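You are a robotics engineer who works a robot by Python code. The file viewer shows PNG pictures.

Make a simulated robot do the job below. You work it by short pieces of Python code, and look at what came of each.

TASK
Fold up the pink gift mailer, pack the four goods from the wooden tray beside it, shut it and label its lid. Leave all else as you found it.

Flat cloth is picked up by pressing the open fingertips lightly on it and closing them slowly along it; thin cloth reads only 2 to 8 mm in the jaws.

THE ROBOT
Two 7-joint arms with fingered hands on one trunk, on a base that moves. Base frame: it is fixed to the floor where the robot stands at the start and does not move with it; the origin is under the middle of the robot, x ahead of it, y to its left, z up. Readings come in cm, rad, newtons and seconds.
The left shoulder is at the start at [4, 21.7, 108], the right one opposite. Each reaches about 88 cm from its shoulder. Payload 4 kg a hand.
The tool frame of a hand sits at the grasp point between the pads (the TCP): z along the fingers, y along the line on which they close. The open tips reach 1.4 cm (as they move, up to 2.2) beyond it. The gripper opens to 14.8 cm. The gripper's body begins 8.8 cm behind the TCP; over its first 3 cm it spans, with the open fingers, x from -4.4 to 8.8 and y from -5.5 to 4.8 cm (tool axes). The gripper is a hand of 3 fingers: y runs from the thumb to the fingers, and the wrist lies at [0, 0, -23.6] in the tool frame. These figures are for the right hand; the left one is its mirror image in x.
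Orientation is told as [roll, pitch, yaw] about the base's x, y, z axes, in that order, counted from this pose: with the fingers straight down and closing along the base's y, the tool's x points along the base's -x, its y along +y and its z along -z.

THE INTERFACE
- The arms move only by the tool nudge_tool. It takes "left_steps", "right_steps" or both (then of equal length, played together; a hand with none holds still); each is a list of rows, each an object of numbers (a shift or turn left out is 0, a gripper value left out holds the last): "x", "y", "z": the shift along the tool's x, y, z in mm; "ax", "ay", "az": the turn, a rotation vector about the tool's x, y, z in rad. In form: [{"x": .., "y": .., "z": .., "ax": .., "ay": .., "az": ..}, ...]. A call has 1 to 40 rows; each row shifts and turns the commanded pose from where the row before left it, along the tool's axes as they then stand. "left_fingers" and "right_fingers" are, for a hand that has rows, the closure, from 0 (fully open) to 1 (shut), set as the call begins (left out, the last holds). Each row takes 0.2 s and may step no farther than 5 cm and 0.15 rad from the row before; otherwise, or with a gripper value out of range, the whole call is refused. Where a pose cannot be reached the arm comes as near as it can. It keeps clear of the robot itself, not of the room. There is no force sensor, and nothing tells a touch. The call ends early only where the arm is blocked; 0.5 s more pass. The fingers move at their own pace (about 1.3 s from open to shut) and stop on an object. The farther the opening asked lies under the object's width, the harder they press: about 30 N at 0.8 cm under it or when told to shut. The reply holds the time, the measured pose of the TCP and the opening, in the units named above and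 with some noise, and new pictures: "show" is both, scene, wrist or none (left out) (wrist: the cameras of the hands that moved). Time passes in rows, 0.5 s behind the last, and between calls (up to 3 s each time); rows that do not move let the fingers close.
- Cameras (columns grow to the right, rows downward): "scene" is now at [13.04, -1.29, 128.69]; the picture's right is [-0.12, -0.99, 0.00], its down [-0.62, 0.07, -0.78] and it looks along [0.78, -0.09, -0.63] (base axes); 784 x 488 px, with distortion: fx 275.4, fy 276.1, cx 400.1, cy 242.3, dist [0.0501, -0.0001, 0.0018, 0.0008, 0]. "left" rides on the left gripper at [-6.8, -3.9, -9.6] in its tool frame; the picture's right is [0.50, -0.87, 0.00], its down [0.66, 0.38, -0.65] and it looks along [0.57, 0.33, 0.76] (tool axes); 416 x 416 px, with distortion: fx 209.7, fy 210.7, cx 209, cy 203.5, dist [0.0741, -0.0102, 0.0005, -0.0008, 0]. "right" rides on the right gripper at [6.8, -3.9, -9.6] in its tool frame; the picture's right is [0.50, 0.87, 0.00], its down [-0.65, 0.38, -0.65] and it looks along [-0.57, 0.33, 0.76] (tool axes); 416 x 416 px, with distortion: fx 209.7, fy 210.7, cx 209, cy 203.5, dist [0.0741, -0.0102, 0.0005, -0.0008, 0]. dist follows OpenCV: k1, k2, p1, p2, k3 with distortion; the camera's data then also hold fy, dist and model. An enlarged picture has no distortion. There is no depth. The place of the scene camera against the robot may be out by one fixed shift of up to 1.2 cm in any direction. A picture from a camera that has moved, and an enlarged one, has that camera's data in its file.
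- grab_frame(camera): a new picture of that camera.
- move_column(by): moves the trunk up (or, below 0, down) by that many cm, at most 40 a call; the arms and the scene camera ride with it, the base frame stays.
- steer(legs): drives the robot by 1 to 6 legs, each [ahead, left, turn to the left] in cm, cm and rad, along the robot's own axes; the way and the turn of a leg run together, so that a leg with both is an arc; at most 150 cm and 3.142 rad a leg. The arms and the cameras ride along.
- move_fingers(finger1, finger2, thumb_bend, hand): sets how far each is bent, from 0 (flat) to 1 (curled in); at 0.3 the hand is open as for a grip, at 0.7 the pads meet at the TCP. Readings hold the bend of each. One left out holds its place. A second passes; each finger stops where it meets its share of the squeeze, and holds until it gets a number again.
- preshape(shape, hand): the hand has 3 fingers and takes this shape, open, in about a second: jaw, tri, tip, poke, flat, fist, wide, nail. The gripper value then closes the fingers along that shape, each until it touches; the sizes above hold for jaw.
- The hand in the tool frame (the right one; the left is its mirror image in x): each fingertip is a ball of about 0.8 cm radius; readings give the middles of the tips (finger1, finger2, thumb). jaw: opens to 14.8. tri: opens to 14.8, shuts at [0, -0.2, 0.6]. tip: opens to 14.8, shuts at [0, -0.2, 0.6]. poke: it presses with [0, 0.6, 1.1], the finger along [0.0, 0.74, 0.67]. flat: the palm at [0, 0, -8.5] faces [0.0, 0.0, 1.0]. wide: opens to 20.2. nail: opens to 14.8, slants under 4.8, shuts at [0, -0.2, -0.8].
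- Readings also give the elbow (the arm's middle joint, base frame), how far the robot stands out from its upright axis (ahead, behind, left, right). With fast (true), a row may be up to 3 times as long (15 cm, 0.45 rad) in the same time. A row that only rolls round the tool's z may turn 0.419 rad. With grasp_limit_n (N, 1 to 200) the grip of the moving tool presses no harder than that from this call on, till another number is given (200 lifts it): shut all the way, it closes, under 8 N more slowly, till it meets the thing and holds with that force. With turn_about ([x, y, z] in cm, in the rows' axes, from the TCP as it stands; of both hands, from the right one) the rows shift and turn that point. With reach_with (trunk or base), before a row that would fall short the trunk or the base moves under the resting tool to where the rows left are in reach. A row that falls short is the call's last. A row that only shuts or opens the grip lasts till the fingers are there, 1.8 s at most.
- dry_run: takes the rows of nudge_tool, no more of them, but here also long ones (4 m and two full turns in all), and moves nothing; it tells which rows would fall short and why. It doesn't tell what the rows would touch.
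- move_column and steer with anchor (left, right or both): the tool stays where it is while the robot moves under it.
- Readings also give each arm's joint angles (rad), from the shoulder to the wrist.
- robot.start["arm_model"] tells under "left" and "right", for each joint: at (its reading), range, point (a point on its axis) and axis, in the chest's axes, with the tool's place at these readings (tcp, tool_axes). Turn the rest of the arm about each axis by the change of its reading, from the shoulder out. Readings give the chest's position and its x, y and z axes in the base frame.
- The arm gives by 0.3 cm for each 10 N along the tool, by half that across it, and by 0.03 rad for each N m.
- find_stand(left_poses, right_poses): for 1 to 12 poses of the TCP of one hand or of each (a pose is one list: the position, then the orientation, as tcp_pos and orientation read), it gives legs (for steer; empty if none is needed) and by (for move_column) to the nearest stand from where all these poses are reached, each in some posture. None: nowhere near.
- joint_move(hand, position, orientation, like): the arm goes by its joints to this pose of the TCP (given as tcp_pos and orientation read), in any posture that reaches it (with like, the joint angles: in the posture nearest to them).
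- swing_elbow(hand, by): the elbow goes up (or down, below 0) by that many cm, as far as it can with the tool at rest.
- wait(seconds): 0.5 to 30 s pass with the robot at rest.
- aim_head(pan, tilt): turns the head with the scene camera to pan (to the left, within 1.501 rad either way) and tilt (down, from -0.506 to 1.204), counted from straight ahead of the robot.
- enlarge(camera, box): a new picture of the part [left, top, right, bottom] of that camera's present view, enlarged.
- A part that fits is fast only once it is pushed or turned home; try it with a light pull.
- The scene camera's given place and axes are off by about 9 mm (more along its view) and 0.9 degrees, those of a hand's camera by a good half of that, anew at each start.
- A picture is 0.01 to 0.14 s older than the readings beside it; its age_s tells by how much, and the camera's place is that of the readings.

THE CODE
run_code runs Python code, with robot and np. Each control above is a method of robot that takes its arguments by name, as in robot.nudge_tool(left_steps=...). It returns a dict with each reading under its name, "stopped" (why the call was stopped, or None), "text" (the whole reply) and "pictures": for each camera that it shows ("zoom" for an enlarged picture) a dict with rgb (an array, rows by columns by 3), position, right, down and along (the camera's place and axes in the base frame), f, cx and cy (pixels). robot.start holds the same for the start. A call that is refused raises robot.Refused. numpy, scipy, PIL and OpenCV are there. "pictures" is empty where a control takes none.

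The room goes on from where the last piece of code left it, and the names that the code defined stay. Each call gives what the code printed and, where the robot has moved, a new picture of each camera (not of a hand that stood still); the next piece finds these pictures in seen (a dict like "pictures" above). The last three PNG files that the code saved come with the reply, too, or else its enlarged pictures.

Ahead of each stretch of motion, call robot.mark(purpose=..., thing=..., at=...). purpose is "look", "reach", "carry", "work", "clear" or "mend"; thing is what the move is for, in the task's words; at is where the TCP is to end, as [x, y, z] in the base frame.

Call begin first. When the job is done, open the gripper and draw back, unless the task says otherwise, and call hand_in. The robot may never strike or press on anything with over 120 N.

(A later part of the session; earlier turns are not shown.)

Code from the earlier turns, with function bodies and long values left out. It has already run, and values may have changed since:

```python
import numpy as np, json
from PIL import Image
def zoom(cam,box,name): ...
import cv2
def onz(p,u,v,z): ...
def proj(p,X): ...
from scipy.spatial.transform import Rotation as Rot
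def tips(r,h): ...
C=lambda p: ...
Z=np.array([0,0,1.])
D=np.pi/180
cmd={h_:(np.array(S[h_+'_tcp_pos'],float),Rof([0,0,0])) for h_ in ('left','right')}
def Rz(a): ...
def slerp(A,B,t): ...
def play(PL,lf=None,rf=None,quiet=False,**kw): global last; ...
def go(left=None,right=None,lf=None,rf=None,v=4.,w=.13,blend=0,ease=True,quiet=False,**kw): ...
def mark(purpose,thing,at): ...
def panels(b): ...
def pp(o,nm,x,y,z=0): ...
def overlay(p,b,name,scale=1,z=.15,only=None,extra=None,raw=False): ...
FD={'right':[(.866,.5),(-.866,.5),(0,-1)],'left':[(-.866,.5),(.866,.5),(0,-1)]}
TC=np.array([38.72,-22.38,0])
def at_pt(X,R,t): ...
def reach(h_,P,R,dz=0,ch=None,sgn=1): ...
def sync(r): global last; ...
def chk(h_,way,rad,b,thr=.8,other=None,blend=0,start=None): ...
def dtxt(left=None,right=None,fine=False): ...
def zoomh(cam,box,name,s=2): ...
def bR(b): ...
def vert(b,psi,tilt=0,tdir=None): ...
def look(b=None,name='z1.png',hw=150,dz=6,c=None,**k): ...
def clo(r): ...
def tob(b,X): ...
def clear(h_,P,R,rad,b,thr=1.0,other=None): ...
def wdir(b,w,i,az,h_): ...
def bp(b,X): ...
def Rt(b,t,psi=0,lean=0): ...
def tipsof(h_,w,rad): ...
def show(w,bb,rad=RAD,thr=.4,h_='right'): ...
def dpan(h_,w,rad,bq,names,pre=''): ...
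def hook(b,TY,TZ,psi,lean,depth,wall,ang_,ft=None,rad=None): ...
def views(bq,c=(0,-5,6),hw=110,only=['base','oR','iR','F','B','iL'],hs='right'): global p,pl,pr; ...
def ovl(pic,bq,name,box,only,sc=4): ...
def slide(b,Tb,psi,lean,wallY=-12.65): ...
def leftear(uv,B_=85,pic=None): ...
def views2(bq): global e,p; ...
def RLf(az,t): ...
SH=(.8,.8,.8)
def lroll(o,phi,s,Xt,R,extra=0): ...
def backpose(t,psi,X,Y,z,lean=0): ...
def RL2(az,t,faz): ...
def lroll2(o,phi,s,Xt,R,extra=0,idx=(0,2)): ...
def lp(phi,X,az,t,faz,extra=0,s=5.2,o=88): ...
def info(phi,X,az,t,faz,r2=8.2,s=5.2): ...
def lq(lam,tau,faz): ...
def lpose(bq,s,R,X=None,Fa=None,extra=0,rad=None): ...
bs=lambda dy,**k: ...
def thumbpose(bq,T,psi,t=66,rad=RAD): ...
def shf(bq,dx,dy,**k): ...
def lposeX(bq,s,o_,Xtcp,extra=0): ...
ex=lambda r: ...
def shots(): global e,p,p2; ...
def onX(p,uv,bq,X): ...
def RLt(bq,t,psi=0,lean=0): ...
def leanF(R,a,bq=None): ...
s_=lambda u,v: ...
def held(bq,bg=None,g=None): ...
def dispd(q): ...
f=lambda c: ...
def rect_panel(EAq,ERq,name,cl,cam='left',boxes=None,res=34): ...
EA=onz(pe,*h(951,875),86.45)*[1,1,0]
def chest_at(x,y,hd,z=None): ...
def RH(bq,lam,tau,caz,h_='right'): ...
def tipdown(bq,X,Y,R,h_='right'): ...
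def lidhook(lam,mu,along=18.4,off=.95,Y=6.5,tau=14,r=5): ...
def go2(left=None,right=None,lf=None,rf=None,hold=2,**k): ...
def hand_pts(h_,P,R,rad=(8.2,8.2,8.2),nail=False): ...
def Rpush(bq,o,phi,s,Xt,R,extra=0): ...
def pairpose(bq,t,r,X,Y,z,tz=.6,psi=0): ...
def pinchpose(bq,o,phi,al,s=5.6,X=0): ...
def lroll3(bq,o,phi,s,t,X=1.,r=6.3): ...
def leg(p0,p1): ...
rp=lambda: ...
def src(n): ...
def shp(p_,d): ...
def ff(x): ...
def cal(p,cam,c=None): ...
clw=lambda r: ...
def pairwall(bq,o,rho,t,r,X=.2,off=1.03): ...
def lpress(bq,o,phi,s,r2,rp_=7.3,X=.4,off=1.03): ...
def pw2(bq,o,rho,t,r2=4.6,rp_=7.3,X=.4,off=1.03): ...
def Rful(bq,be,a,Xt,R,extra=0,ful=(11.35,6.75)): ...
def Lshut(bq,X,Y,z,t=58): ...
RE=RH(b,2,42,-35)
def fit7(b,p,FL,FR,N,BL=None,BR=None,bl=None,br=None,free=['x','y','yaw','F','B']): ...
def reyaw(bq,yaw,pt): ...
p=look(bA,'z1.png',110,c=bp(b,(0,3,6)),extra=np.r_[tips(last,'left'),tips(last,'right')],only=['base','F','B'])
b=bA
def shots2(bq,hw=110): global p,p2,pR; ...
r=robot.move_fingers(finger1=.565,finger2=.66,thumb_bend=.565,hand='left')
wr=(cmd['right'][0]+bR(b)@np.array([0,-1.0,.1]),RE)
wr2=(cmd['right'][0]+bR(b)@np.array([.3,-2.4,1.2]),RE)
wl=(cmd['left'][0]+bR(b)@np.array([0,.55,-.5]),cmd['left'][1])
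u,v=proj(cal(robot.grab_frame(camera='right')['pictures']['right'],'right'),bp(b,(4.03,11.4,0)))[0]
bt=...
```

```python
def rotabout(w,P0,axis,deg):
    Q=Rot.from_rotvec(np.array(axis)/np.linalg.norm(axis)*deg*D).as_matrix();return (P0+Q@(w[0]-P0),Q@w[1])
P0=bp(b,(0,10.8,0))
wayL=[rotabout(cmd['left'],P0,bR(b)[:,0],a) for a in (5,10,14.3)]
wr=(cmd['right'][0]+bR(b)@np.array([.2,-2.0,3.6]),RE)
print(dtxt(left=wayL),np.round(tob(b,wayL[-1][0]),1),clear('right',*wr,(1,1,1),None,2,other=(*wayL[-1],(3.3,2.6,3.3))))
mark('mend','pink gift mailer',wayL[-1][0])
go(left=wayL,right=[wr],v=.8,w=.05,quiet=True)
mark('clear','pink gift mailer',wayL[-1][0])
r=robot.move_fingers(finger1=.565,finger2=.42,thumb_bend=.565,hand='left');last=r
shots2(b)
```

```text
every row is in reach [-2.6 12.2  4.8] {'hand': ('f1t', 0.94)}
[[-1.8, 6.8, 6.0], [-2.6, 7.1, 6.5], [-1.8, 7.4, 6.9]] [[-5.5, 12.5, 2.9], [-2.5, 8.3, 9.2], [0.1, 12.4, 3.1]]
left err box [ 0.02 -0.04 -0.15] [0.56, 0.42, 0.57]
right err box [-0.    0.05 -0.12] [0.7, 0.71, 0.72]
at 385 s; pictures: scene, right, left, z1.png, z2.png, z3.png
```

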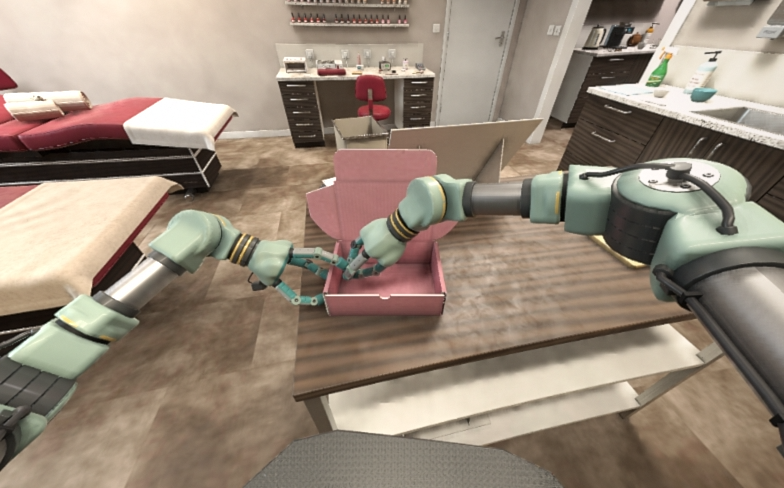

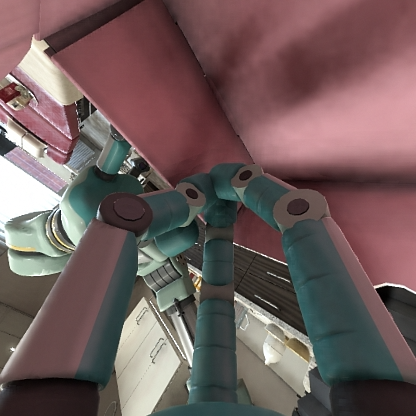

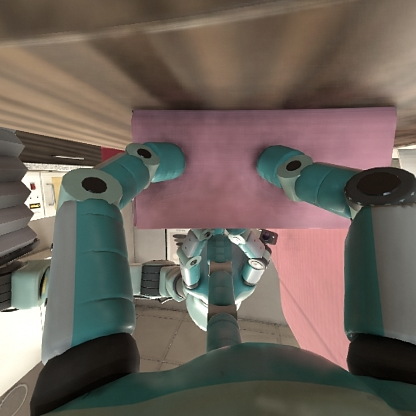

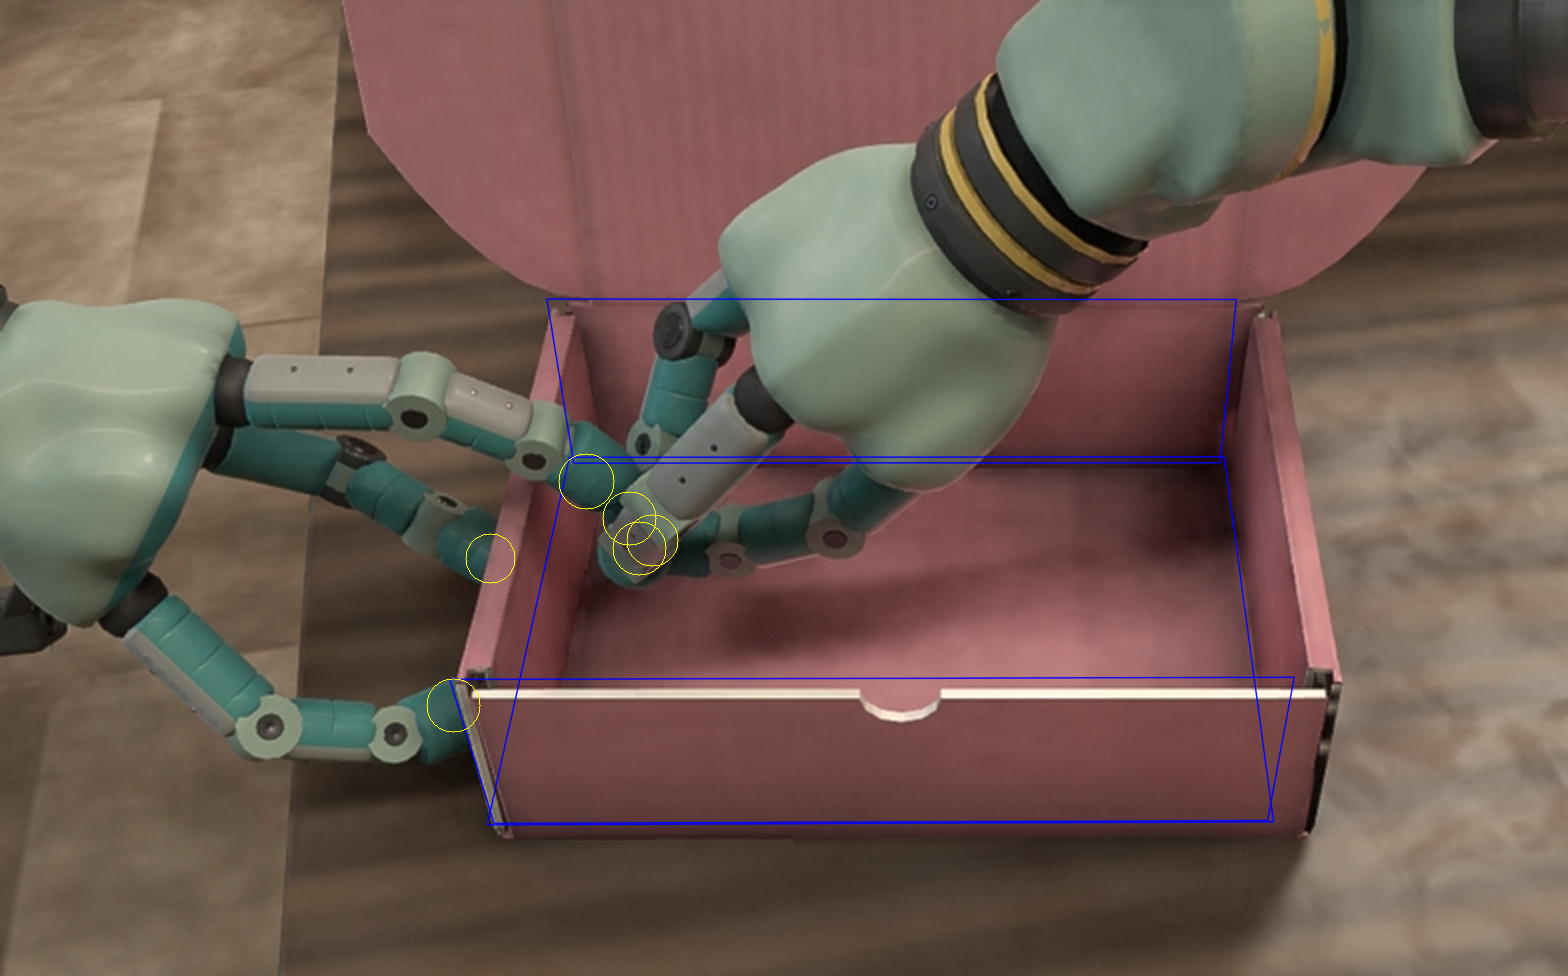

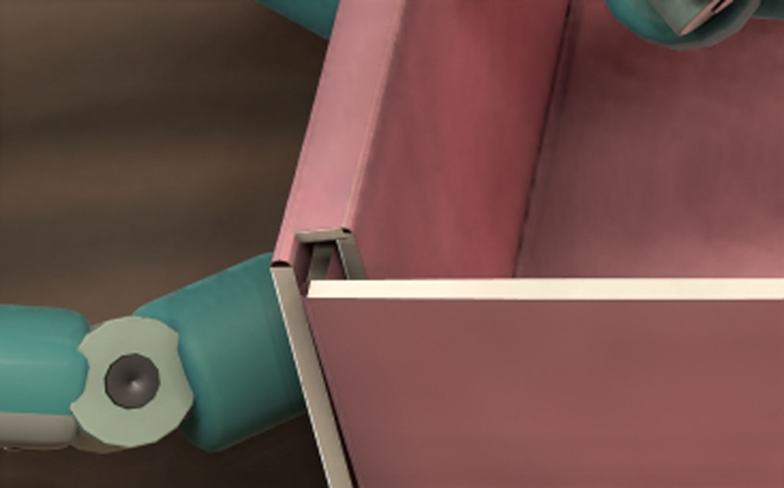

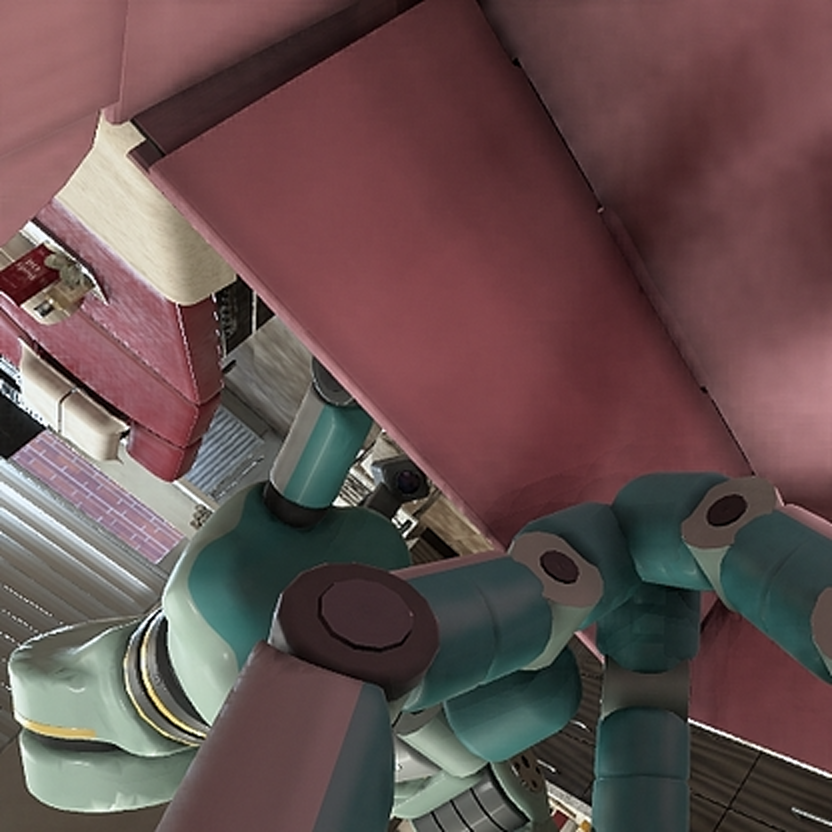

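```python
b=fit7(dict(b,roll=0,z=86.3),p,(473,694),(1325,693),(900,694),(566,304),(1262,305),(506,836),(1307,835))
b=dict(b,oL=90,iL=180,sL=85,sR=85,eFL=90,eBL=90);BOX=b
TU=np.array([np.cos(-9.9*D),np.sin(-9.9*D)]);TV=np.array([-TU[1],TU[0]])
uv2=lambda u,v:TC[:2]+u*TU+v*TV
touv=lambda X:np.array([(np.array(X[:2])-TC[:2])@TU,(np.array(X[:2])-TC[:2])@TV])
print(touv([b['x'],b['y']]),touv(rp()),touv(EA))
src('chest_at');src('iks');print(SH)
bC=dict(b,x=uv2(57,19)[0],y=uv2(57,19)[1],yaw=80.1,L=0,B=88)
def flappose(bq,hs,al,L,lone,x=4.3,y=11.0,lean=12,out=0):
    nm='dL' if hs=='left' else 'dR';bb=dict(bq,L=L,**{nm:al});O=panels(bb);M=O[nm][0];sg=-1 if hs=='left' else 1
    ex_,ey,n=M[:3,0],M[:3,1]*sg,M[:3,2]
    w=ey*np.cos(lean*D)+ex_*np.sin(lean*D);w=w*np.cos(out*D)-n*np.sin(out*D)
    R=wdir(bq,bR(bq).T@w,lone,bR(bq).T@n,hs)
    return at_pt(pp(O,nm,x,sg*y,0),R,np.array([0,0,.6])+np.array([*FD[hs][lone],0])*.3),bb
for hs in ('left','right'):
  for lone in (0,1):
    for zc,dist in ((125,52),(132,52)):
        c0=uv2(57,19-dist);ch=chest_at(c0[0],c0[1],80.1,zc)
        print(hs,lone,zc)
        for al,L in ((0,0),(97,0),(97,52)):
            w,bb=flappose(bC,hs,al,L,lone)
            print('   ',al,L,'+',reach(hs,*w,ch=ch,sgn=1),'| -',reach(hs,*w,ch=ch,sgn=-1), {k:v for k,v in clear(hs,*w,(1,1,1),bb,1.5).items() if k[0]!='d'} if zc==125 else '')
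```

```text
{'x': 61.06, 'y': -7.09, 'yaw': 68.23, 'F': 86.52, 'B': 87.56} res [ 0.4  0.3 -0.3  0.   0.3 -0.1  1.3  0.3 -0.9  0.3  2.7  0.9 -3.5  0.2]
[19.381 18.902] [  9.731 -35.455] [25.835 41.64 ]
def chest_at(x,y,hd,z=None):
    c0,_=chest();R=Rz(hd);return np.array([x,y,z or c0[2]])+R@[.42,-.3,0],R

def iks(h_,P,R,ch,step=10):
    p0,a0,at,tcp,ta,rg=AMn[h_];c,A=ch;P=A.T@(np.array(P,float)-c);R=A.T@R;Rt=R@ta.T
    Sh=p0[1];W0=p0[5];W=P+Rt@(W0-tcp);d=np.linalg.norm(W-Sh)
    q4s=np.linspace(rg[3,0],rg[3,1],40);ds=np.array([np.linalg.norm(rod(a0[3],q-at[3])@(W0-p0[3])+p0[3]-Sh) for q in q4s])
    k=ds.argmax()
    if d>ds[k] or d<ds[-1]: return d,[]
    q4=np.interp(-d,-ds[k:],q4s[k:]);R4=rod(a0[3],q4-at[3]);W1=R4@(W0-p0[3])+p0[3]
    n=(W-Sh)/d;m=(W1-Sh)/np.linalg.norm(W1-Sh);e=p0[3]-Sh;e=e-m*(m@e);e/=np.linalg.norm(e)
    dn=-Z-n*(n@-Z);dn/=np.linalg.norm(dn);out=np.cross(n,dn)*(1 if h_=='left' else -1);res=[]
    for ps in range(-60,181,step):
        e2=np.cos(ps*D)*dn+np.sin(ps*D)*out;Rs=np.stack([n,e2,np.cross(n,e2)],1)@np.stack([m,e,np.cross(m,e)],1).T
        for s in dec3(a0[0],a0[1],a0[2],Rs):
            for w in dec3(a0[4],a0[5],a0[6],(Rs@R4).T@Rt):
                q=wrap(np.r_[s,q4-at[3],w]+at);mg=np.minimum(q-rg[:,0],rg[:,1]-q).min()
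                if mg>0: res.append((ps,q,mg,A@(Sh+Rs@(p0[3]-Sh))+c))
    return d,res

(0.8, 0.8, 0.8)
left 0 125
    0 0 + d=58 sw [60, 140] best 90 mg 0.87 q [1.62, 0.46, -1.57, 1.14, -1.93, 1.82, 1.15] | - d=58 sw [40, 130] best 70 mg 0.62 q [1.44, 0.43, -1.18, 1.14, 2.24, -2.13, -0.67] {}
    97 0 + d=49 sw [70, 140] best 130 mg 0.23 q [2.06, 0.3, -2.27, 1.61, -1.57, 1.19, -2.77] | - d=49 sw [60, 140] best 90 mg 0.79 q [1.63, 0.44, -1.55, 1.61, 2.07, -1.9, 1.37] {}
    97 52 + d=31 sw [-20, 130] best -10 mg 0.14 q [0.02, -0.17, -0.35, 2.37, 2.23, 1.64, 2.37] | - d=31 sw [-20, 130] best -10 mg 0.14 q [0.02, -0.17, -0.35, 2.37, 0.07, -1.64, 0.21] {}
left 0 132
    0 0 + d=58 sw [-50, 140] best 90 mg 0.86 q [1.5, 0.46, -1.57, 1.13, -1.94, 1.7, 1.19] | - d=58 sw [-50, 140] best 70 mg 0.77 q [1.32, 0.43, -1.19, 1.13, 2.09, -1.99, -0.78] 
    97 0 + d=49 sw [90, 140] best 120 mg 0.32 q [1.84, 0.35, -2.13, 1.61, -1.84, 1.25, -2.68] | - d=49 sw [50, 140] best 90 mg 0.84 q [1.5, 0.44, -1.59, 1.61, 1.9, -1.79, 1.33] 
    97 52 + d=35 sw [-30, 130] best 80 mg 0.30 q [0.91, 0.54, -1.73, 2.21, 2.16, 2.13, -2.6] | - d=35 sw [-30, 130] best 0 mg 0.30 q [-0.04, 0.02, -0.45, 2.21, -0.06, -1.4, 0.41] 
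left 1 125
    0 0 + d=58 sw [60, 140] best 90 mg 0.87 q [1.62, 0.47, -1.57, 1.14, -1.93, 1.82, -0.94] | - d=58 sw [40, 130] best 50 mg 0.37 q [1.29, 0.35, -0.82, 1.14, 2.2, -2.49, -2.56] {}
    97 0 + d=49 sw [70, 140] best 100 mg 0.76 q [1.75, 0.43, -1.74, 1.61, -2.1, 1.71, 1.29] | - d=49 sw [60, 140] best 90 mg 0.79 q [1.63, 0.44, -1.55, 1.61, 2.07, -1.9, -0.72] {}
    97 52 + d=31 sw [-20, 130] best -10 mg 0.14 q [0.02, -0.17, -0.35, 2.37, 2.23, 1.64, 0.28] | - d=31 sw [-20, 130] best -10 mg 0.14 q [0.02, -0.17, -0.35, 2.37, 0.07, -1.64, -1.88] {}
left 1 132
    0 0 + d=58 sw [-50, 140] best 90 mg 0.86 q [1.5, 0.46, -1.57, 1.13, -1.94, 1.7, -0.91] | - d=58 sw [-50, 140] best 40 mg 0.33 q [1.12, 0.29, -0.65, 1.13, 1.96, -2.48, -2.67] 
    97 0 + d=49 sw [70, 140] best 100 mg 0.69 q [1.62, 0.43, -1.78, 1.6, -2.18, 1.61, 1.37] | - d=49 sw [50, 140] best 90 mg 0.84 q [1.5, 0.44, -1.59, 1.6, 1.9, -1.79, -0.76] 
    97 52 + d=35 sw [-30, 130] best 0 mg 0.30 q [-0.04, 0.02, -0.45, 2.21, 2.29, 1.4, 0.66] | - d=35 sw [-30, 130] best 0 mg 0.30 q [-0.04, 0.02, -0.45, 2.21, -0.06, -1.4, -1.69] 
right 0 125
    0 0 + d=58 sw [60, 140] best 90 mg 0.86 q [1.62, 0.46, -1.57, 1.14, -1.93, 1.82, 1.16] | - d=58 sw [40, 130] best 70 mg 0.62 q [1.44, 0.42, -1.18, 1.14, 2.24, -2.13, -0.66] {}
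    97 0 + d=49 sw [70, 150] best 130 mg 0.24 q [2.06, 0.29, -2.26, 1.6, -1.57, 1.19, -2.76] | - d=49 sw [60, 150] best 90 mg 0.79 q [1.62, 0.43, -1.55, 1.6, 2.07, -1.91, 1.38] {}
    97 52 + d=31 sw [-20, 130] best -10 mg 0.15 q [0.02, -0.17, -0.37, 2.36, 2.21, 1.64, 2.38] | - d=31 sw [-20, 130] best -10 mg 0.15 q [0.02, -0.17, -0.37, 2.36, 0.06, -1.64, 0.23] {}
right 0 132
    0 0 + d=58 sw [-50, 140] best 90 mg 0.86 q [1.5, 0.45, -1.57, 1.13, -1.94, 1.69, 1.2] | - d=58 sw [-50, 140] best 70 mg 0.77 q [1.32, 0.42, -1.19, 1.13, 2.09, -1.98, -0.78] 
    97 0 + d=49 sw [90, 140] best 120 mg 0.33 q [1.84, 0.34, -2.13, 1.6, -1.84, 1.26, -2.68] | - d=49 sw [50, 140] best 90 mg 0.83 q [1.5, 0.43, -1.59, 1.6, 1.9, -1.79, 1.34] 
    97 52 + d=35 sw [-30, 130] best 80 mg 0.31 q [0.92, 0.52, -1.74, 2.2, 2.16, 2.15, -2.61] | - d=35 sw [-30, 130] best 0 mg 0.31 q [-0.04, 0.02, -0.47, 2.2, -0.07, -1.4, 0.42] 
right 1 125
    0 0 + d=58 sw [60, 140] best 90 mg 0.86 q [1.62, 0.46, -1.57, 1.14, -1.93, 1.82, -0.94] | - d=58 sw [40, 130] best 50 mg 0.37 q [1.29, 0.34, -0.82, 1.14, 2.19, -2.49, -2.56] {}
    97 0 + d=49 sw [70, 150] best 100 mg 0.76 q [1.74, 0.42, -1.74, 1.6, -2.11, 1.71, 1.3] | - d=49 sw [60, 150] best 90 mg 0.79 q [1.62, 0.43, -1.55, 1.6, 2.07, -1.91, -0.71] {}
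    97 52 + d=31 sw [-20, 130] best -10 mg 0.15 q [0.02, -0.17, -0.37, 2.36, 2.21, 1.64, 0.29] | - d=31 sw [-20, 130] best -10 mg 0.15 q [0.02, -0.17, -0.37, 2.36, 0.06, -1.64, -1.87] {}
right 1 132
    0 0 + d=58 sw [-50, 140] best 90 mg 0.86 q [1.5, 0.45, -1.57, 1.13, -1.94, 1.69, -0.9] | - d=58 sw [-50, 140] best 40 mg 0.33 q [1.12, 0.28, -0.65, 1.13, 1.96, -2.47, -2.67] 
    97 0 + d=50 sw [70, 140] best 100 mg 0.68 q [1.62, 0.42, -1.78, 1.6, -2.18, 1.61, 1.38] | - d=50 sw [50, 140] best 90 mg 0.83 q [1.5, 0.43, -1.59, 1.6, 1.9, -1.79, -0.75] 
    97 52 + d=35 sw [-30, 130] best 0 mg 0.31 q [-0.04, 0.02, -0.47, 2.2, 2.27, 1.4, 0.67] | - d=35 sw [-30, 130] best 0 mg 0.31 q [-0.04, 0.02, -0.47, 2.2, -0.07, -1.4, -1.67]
at 385 s; pictures: none, as the robot has not moved
```

```python
def rrel(X,pose=None):
    q=rp() if pose is None else pose;return np.r_[q[:2]+Rz(q[2]/D)[:2,:2]@np.array(X[:2],float),X[2]]
Rv=vert(b,0);print(np.round(bR(b).T@Rv,2))
Gp=(bp(b,(-8.15,0,5.2)),Rv)
wayR=[(bp(b,(-3.5,3.0,9.5)),slerp(cmd['right'][1],Rv,.35)),(bp(b,(-8.15,0,11.5)),Rv),Gp]
L0=cmd['left'];wayL=[(L0[0]+bR(b)@np.array([0,7,3.5]),L0[1]),(rrel((38,31,104)),L0[1])]
print(chk('right',wayR,(3,3,3),b,1.8,blend=2),chk('left',wayL,(3.3,6,3.3),b,1.,blend=3))
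Gt=held(bC,b,Gp) if False else (bp(bC,(-8.15,0,5.2)),vert(bC,0))
print(dtxt(left=wayL),dtxt(right=wayR+[Gt],fine=True),reach('right',*Gt))
```

```text
[[-0. -1.  0.]
 [-1.  0.  0.]
 [ 0.  0. -1.]]
{'sL': ('f1t', 1.42, 0, [53.9, -6.4, 93.9]), 'iL': ('f1t', 1.42, 0, [53.9, -6.4, 93.9]), 'lid': ('cam', 1.7, 0, [53.9, -6.4, 93.9]), 'F': ('f1t', 0.62, 18, [58.0, -14.7, 93.5])} {}
every row is in reach every row is in reach d=55 sw [-60, 130] best 100 mg 0.77 q [1.67, 0.71, -1.8, 1.29, -1.98, 1.73, -0.27]
at 385 s; pictures: scene
```

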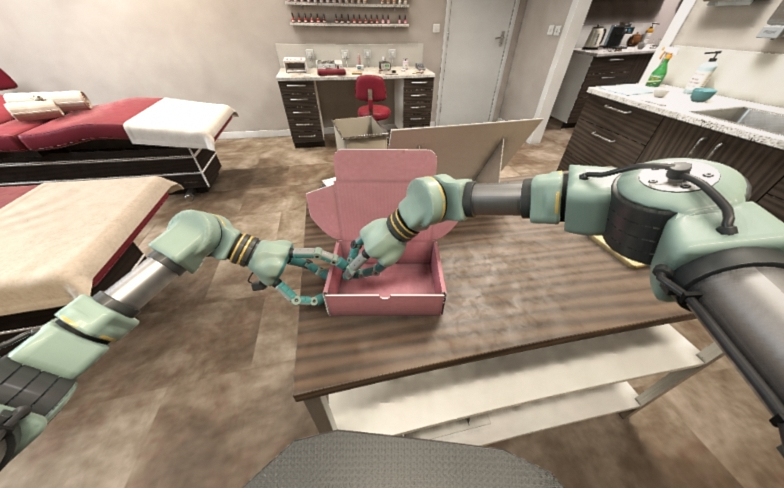

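```python
wayR[1]=(bp(b,(-8.6,0,11.5)),Rv);wayR.insert(2,(bp(b,(-8.5,0,7.2)),Rv))
mark('reach','pink gift mailer',Gp[0])
go(left=wayL,right=wayR,rf=clo(3.6),v=3,blend=2)
print([np.round(tob(b,x),1) for x in tips(last,'right')])
p=look(b,'z1.png',110,extra=tips(last,'right'),only=['base','F','B'])
```

```text
left tcp [ 32.4  -11.   103.96] err [ 0.101 -0.049 -0.04 ] rot [ 0.005 -0.001  0.007] gap 4.35 bend [0.56, 0.42, 0.56]
   tips [[30.98, -13.58, 102.2], [35.84, -12.42, 108.67], [33.05, -8.13, 102.2]] q [0.476, 1.457, -0.342, 1.902, 2.854, -1.501, -1.778]
right tcp [ 57.85 -14.83  91.59] err [-0.19 -0.17  0.09] rot [ 0.001 -0.004  0.   ] gap 5.56 bend [0.55, 0.55, 0.55]
   tips [[60.03, -17.63, 91.0], [54.31, -15.33, 90.91], [59.15, -11.48, 90.96]] q [2.042, -0.119, -2.26, 1.543, -1.251, 1.093, 0.888]
[array([-10.2,  -3. ,   4.7]), array([-10.2,   3.2,   4.6]), array([-4.8,  0.1,  4.7])]
at 387 s; pictures: scene, right, left, z1.png
```

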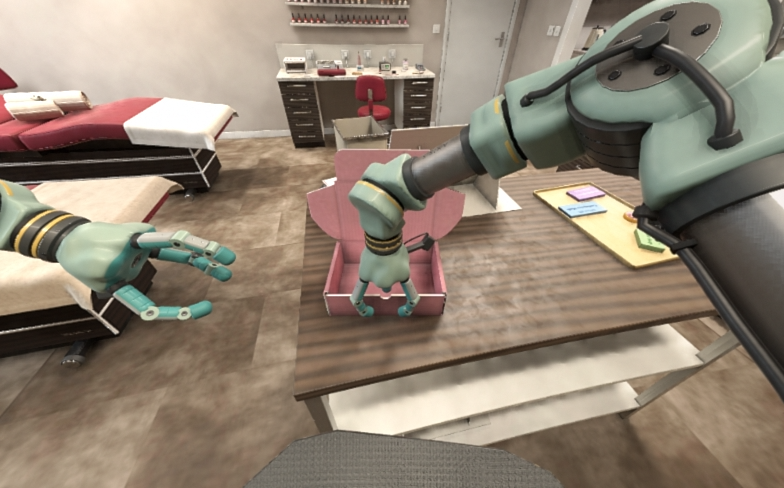

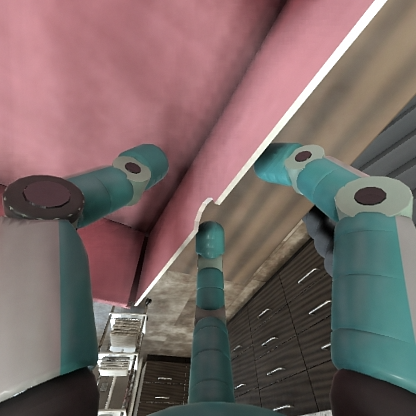

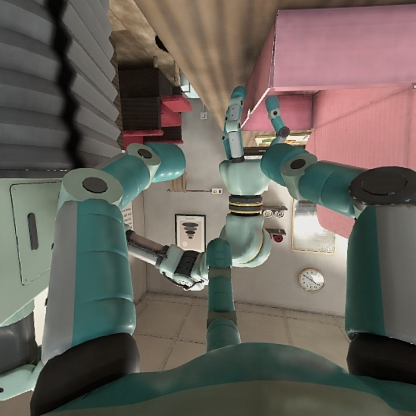

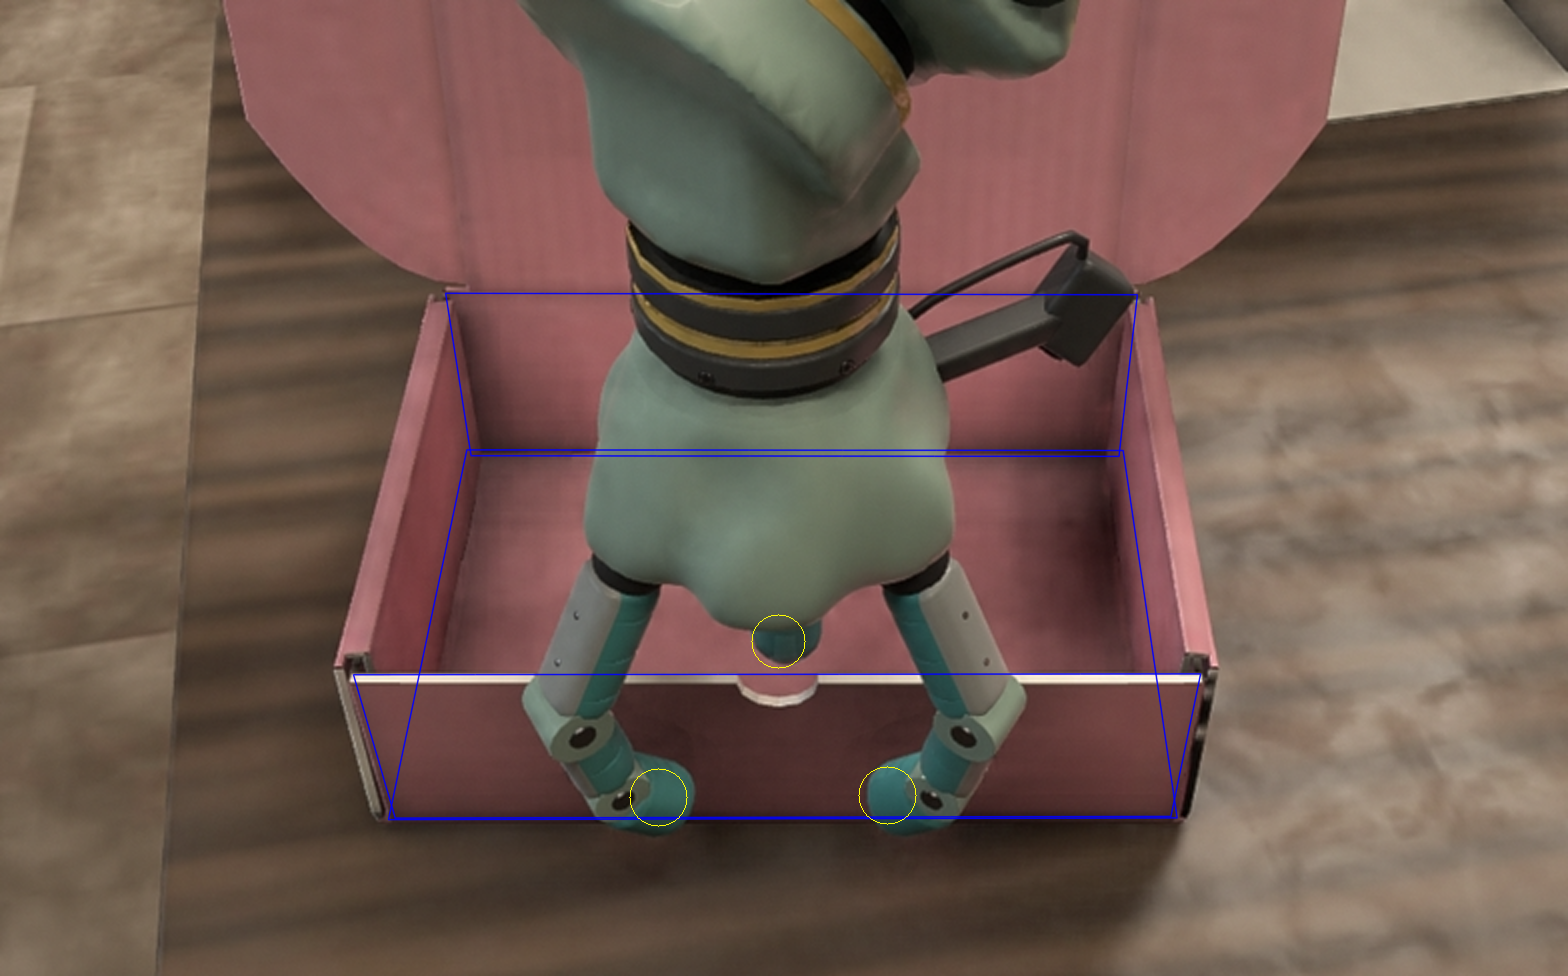

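```python
ps=C(seen['scene'])
for uv in [(533,191),(636,267),(600,178)]: print(uv,np.round(touv(onz(ps,*uv,87.3)),1))
for nm,uv in [('salt',(586,192)),('mask',(582,209)),('tin',(633,216)),('soap',(649,239))]: print(nm,np.round(touv(onz(ps,*uv,88.3)),1))
zoom('scene',[520,160,720,285],'z1.png');
```

```text
(533, 191) [76.4 50. ]
(636, 267) [79.2 12.2]
(600, 178) [105.2  53.4]
salt [91.6 44.3]
mask [83.2 35.6]
tin [94.7 29.4]
soap [89.8 19.6]
at 387 s; pictures: z1.png
```

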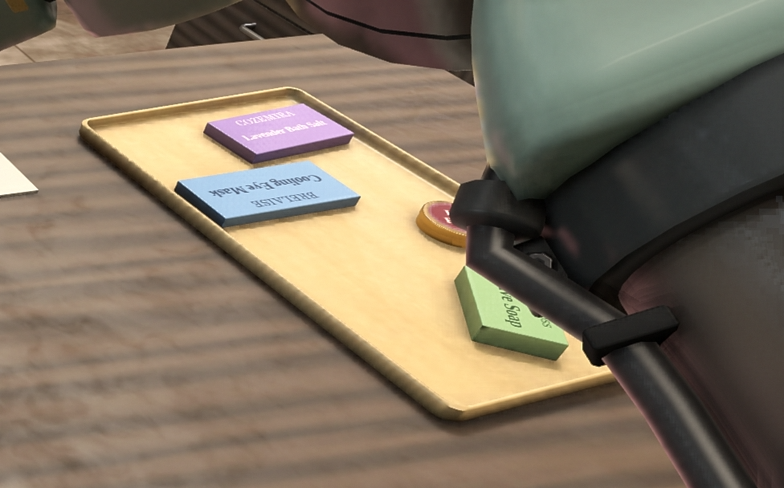

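```python
bC=dict(b,x=uv2(55,19)[0],y=uv2(55,19)[1],yaw=80.1)
Gt=(bp(bC,(-8.15,0,5.25)),vert(bC,0))
mark('carry','pink gift mailer',Gt[0])
play({'right':[(cmd['right'][0]+bR(b)@np.array([.2,0,0]),Rv)]},rf=1.0,grasp_limit_n=200,quiet=True)
print(last['right_finger_gap'],last['right_bend'])
go(right=[Gt],v=2.6,w=.05)
p=look(bC,'z1.png',110,extra=tips(last,'right'),only=['base','F','B'])
```

```text
3.35 [0.61, 0.6, 0.61]
right tcp [ 94.7  -21.14  91.45] err [-0.066  0.008 -0.1  ] rot [-0.003  0.001 -0.001] gap 0.44 bend [0.71, 0.71, 0.68]
   tips [[95.22, -21.47, 91.03], [94.23, -21.45, 90.96], [94.85, -20.3, 90.99]] q [1.895, 0.63, -2.196, 1.368, -1.625, 1.445, -0.131]
at 393 s; pictures: scene, right, z1.png
```

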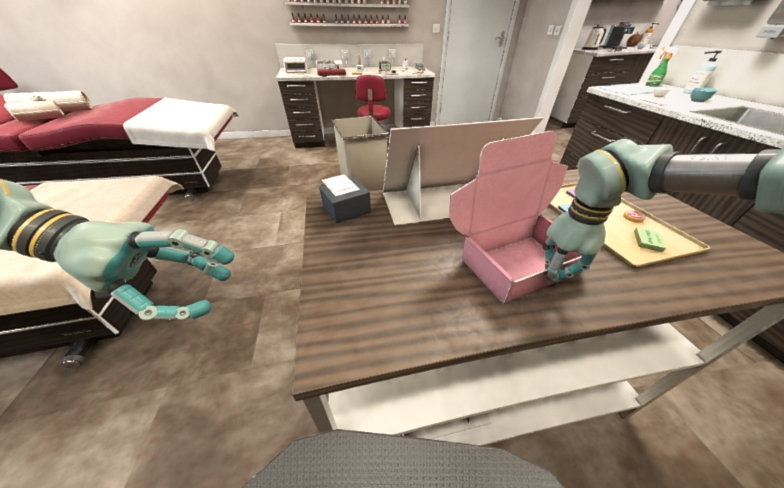

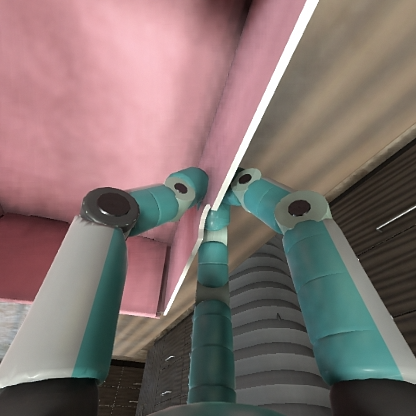

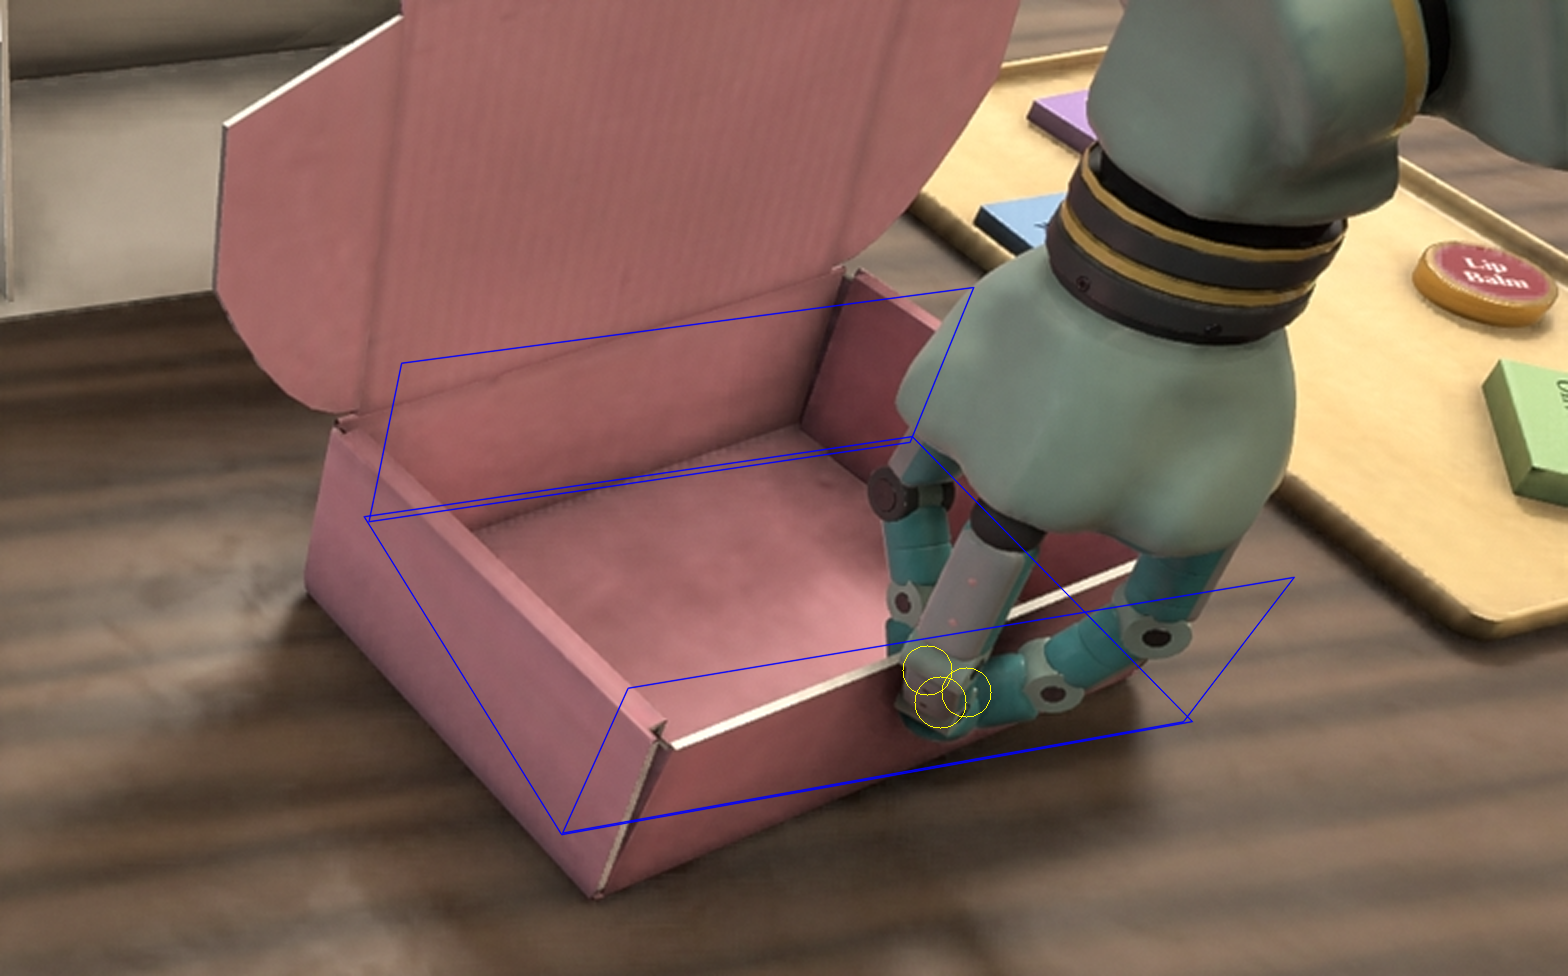

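```python
b=fit7(dict(bC,yaw=96),p,(672,747),None,None,(340,417),(845,267),(597,897),None,free=['x','y','yaw','F']);BOX=b;print(touv([b['x'],b['y']]))
Rv=vert(b,0)
wayR=[(cmd['right'][0]+Z*2,slerp(cmd['right'][1],Rv,.9)),(bp(b,(-8.6,0,9.5)),Rv),(bp(b,(-10,-3,17)),Rv)]
mark('clear','pink gift mailer',wayR[-1][0])
go2(right=wayR,rf=clo(3.8),hold=2,v=3,blend=2)
p=look(b,'z1.png',110,extra=tips(last,'right'),only=['base','F','B','lid'])
pT=C(zoom('scene',[520,165,720,290],'z2.png'));Image.fromarray(cv2.resize(pT['rgb'],None,fx=2,fy=2,interpolation=cv2.INTER_CUBIC)).save('z2.png')
```

```text
{'x': 94.29, 'y': -12.89, 'yaw': 92.23, 'F': 87.26} res [-0.3  0.3  0.7  1.1  0.2 -1.2 -0.4 -0.3]
[53.112 18.908]
right tcp [ 97.77 -22.85 103.1 ] err [ 0.092 -0.089 -0.2  ] rot [ 0.003 -0.004 -0.004] gap 6.04 bend [0.54, 0.54, 0.54]
   tips [[101.19, -24.61, 102.52], [94.52, -24.81, 102.49], [97.65, -19.03, 102.53]] q [2.084, 0.663, -2.178, 1.283, -1.642, 1.726, -0.578]
at 396 s; pictures: scene, right, z1.png, z2.png
```

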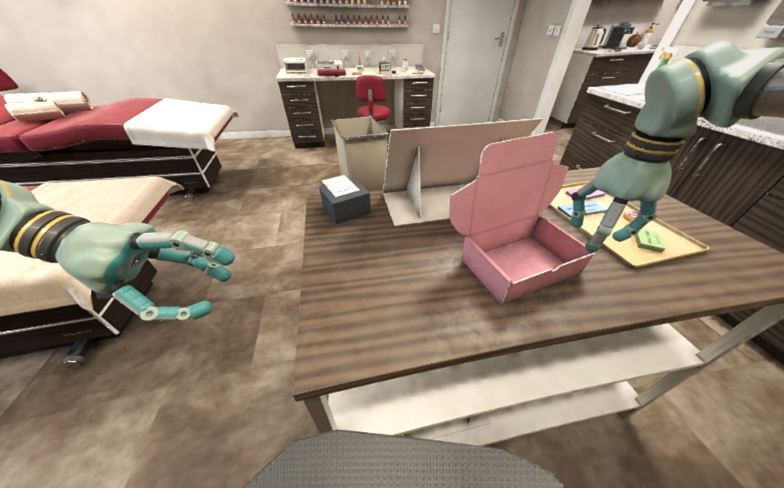

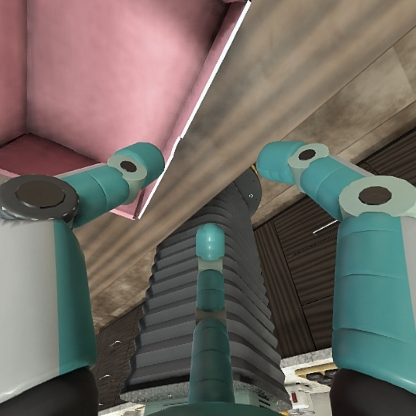

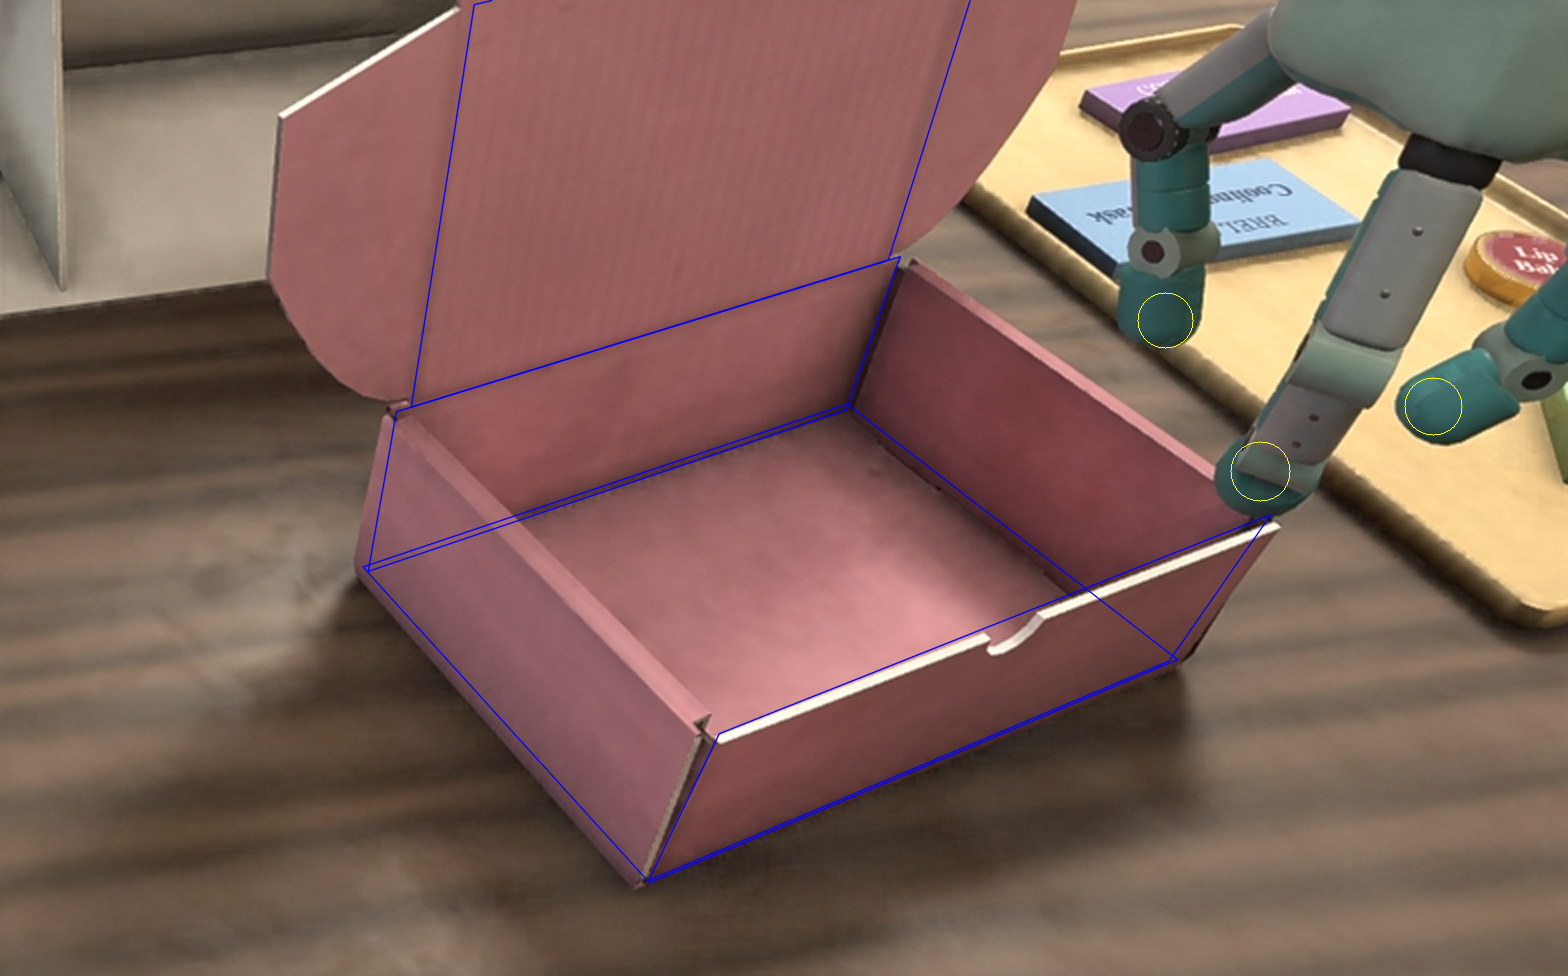

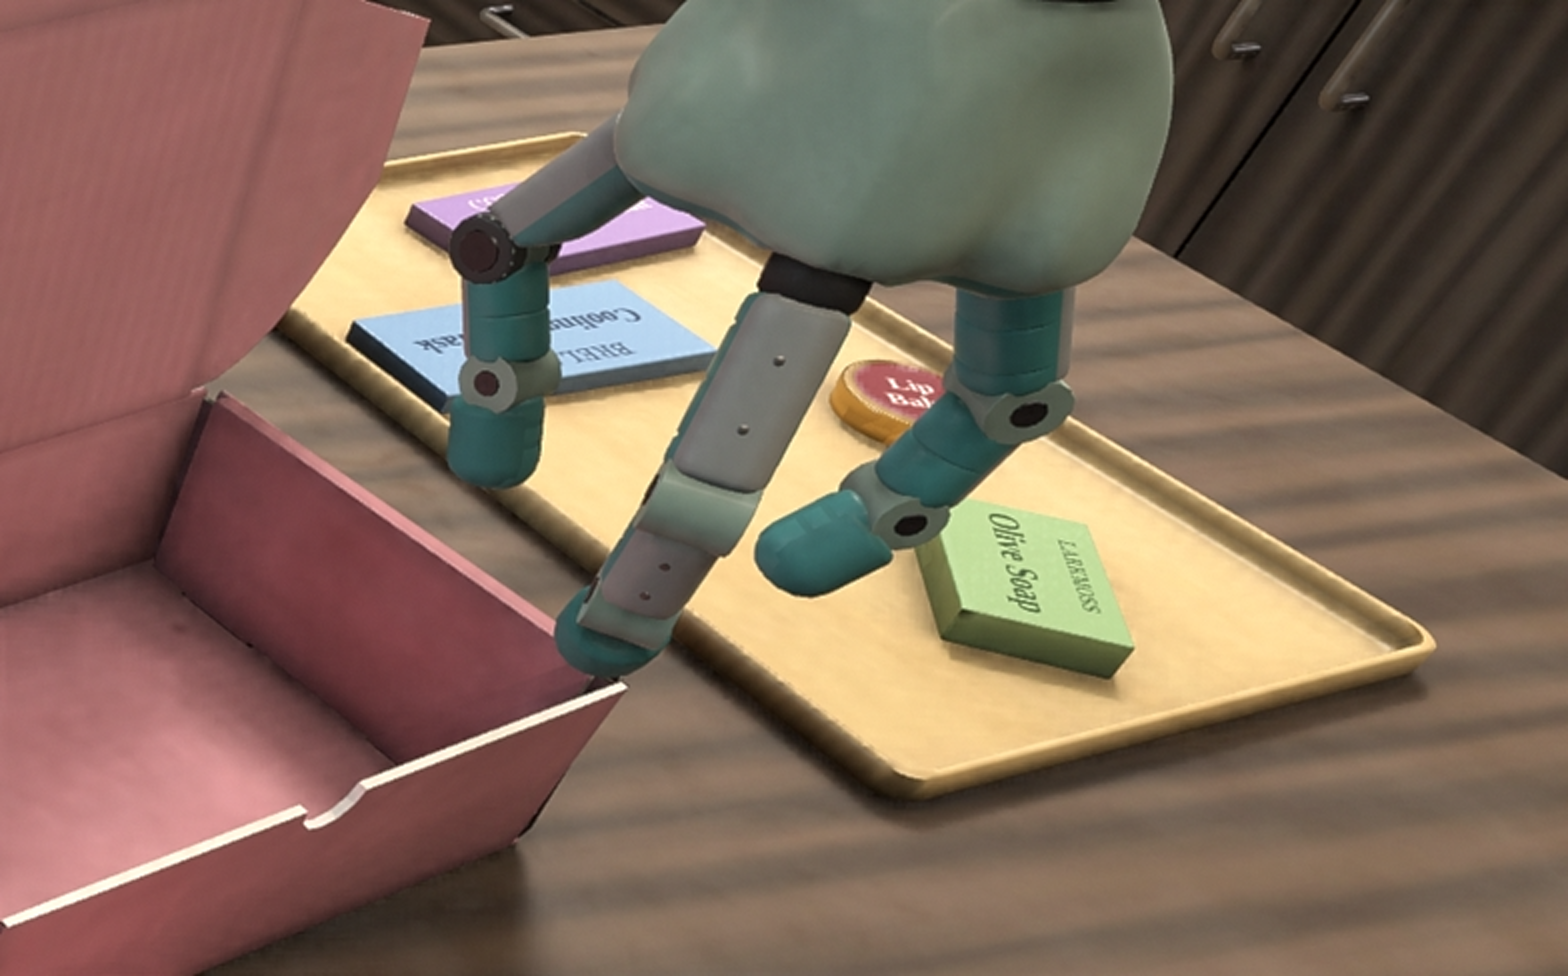

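```python
SP=np.r_[uv2(66,-30),115*D];L_=leg(rp(),SP);print(SP,L_)
mark('reach','goods',cmd['right'][0])
r=robot.steer(legs=[L_],anchor='right');sync(r);print(r['stopped'],rp(),touv(rp()),r['right_tcp_pos'],r['right_joint angles'],r['right_elbow'],r['chest position'])
r=robot.aim_head(pan=-.62,tilt=.78);last=r
```

```text
[ 98.579 -63.281   2.007] [-3.1558840307530858, -58.47908347396208, 0.9171286397934788]
None [ 97.74  -63.51    1.999] [ 65.213 -30.37 ] [96.77, -23.17, 103.14] [2.161, 0.684, -1.911, 2.211, -1.665, 1.623, 1.316] [124.26, -19.0, 131.94] [97.49, -63.45, 115.66]
at 409 s; pictures: scene, right, left
```

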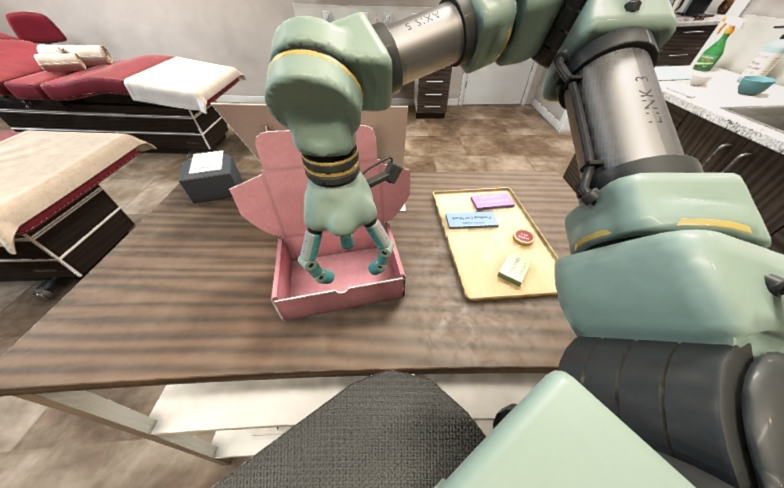

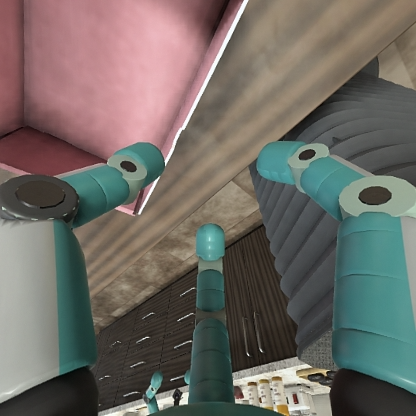

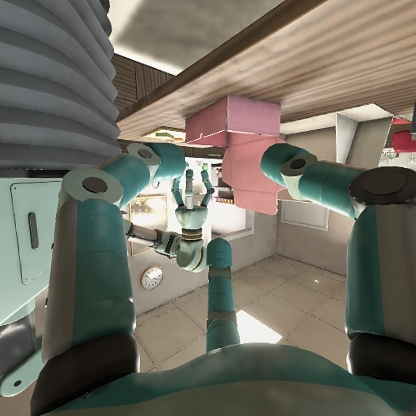

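```python
p=look(b,'z1.png',100,extra=tips(last,'right'),only=['base','F','B','lid'])
pT=C(zoom('scene',[410,180,590,292],'z2.png'));Image.fromarray(cv2.resize(pT['rgb'],None,fx=2,fy=2,interpolation=cv2.INTER_CUBIC)).save('z2.png')
pR=zoomh('right',[0,0,280,280],'z3.png');overlay(pR,b,'z3.png',2,only=['base','F','B','iL'])
```

```text
at 409 s; pictures: z1.png, z2.png, z3.png
```

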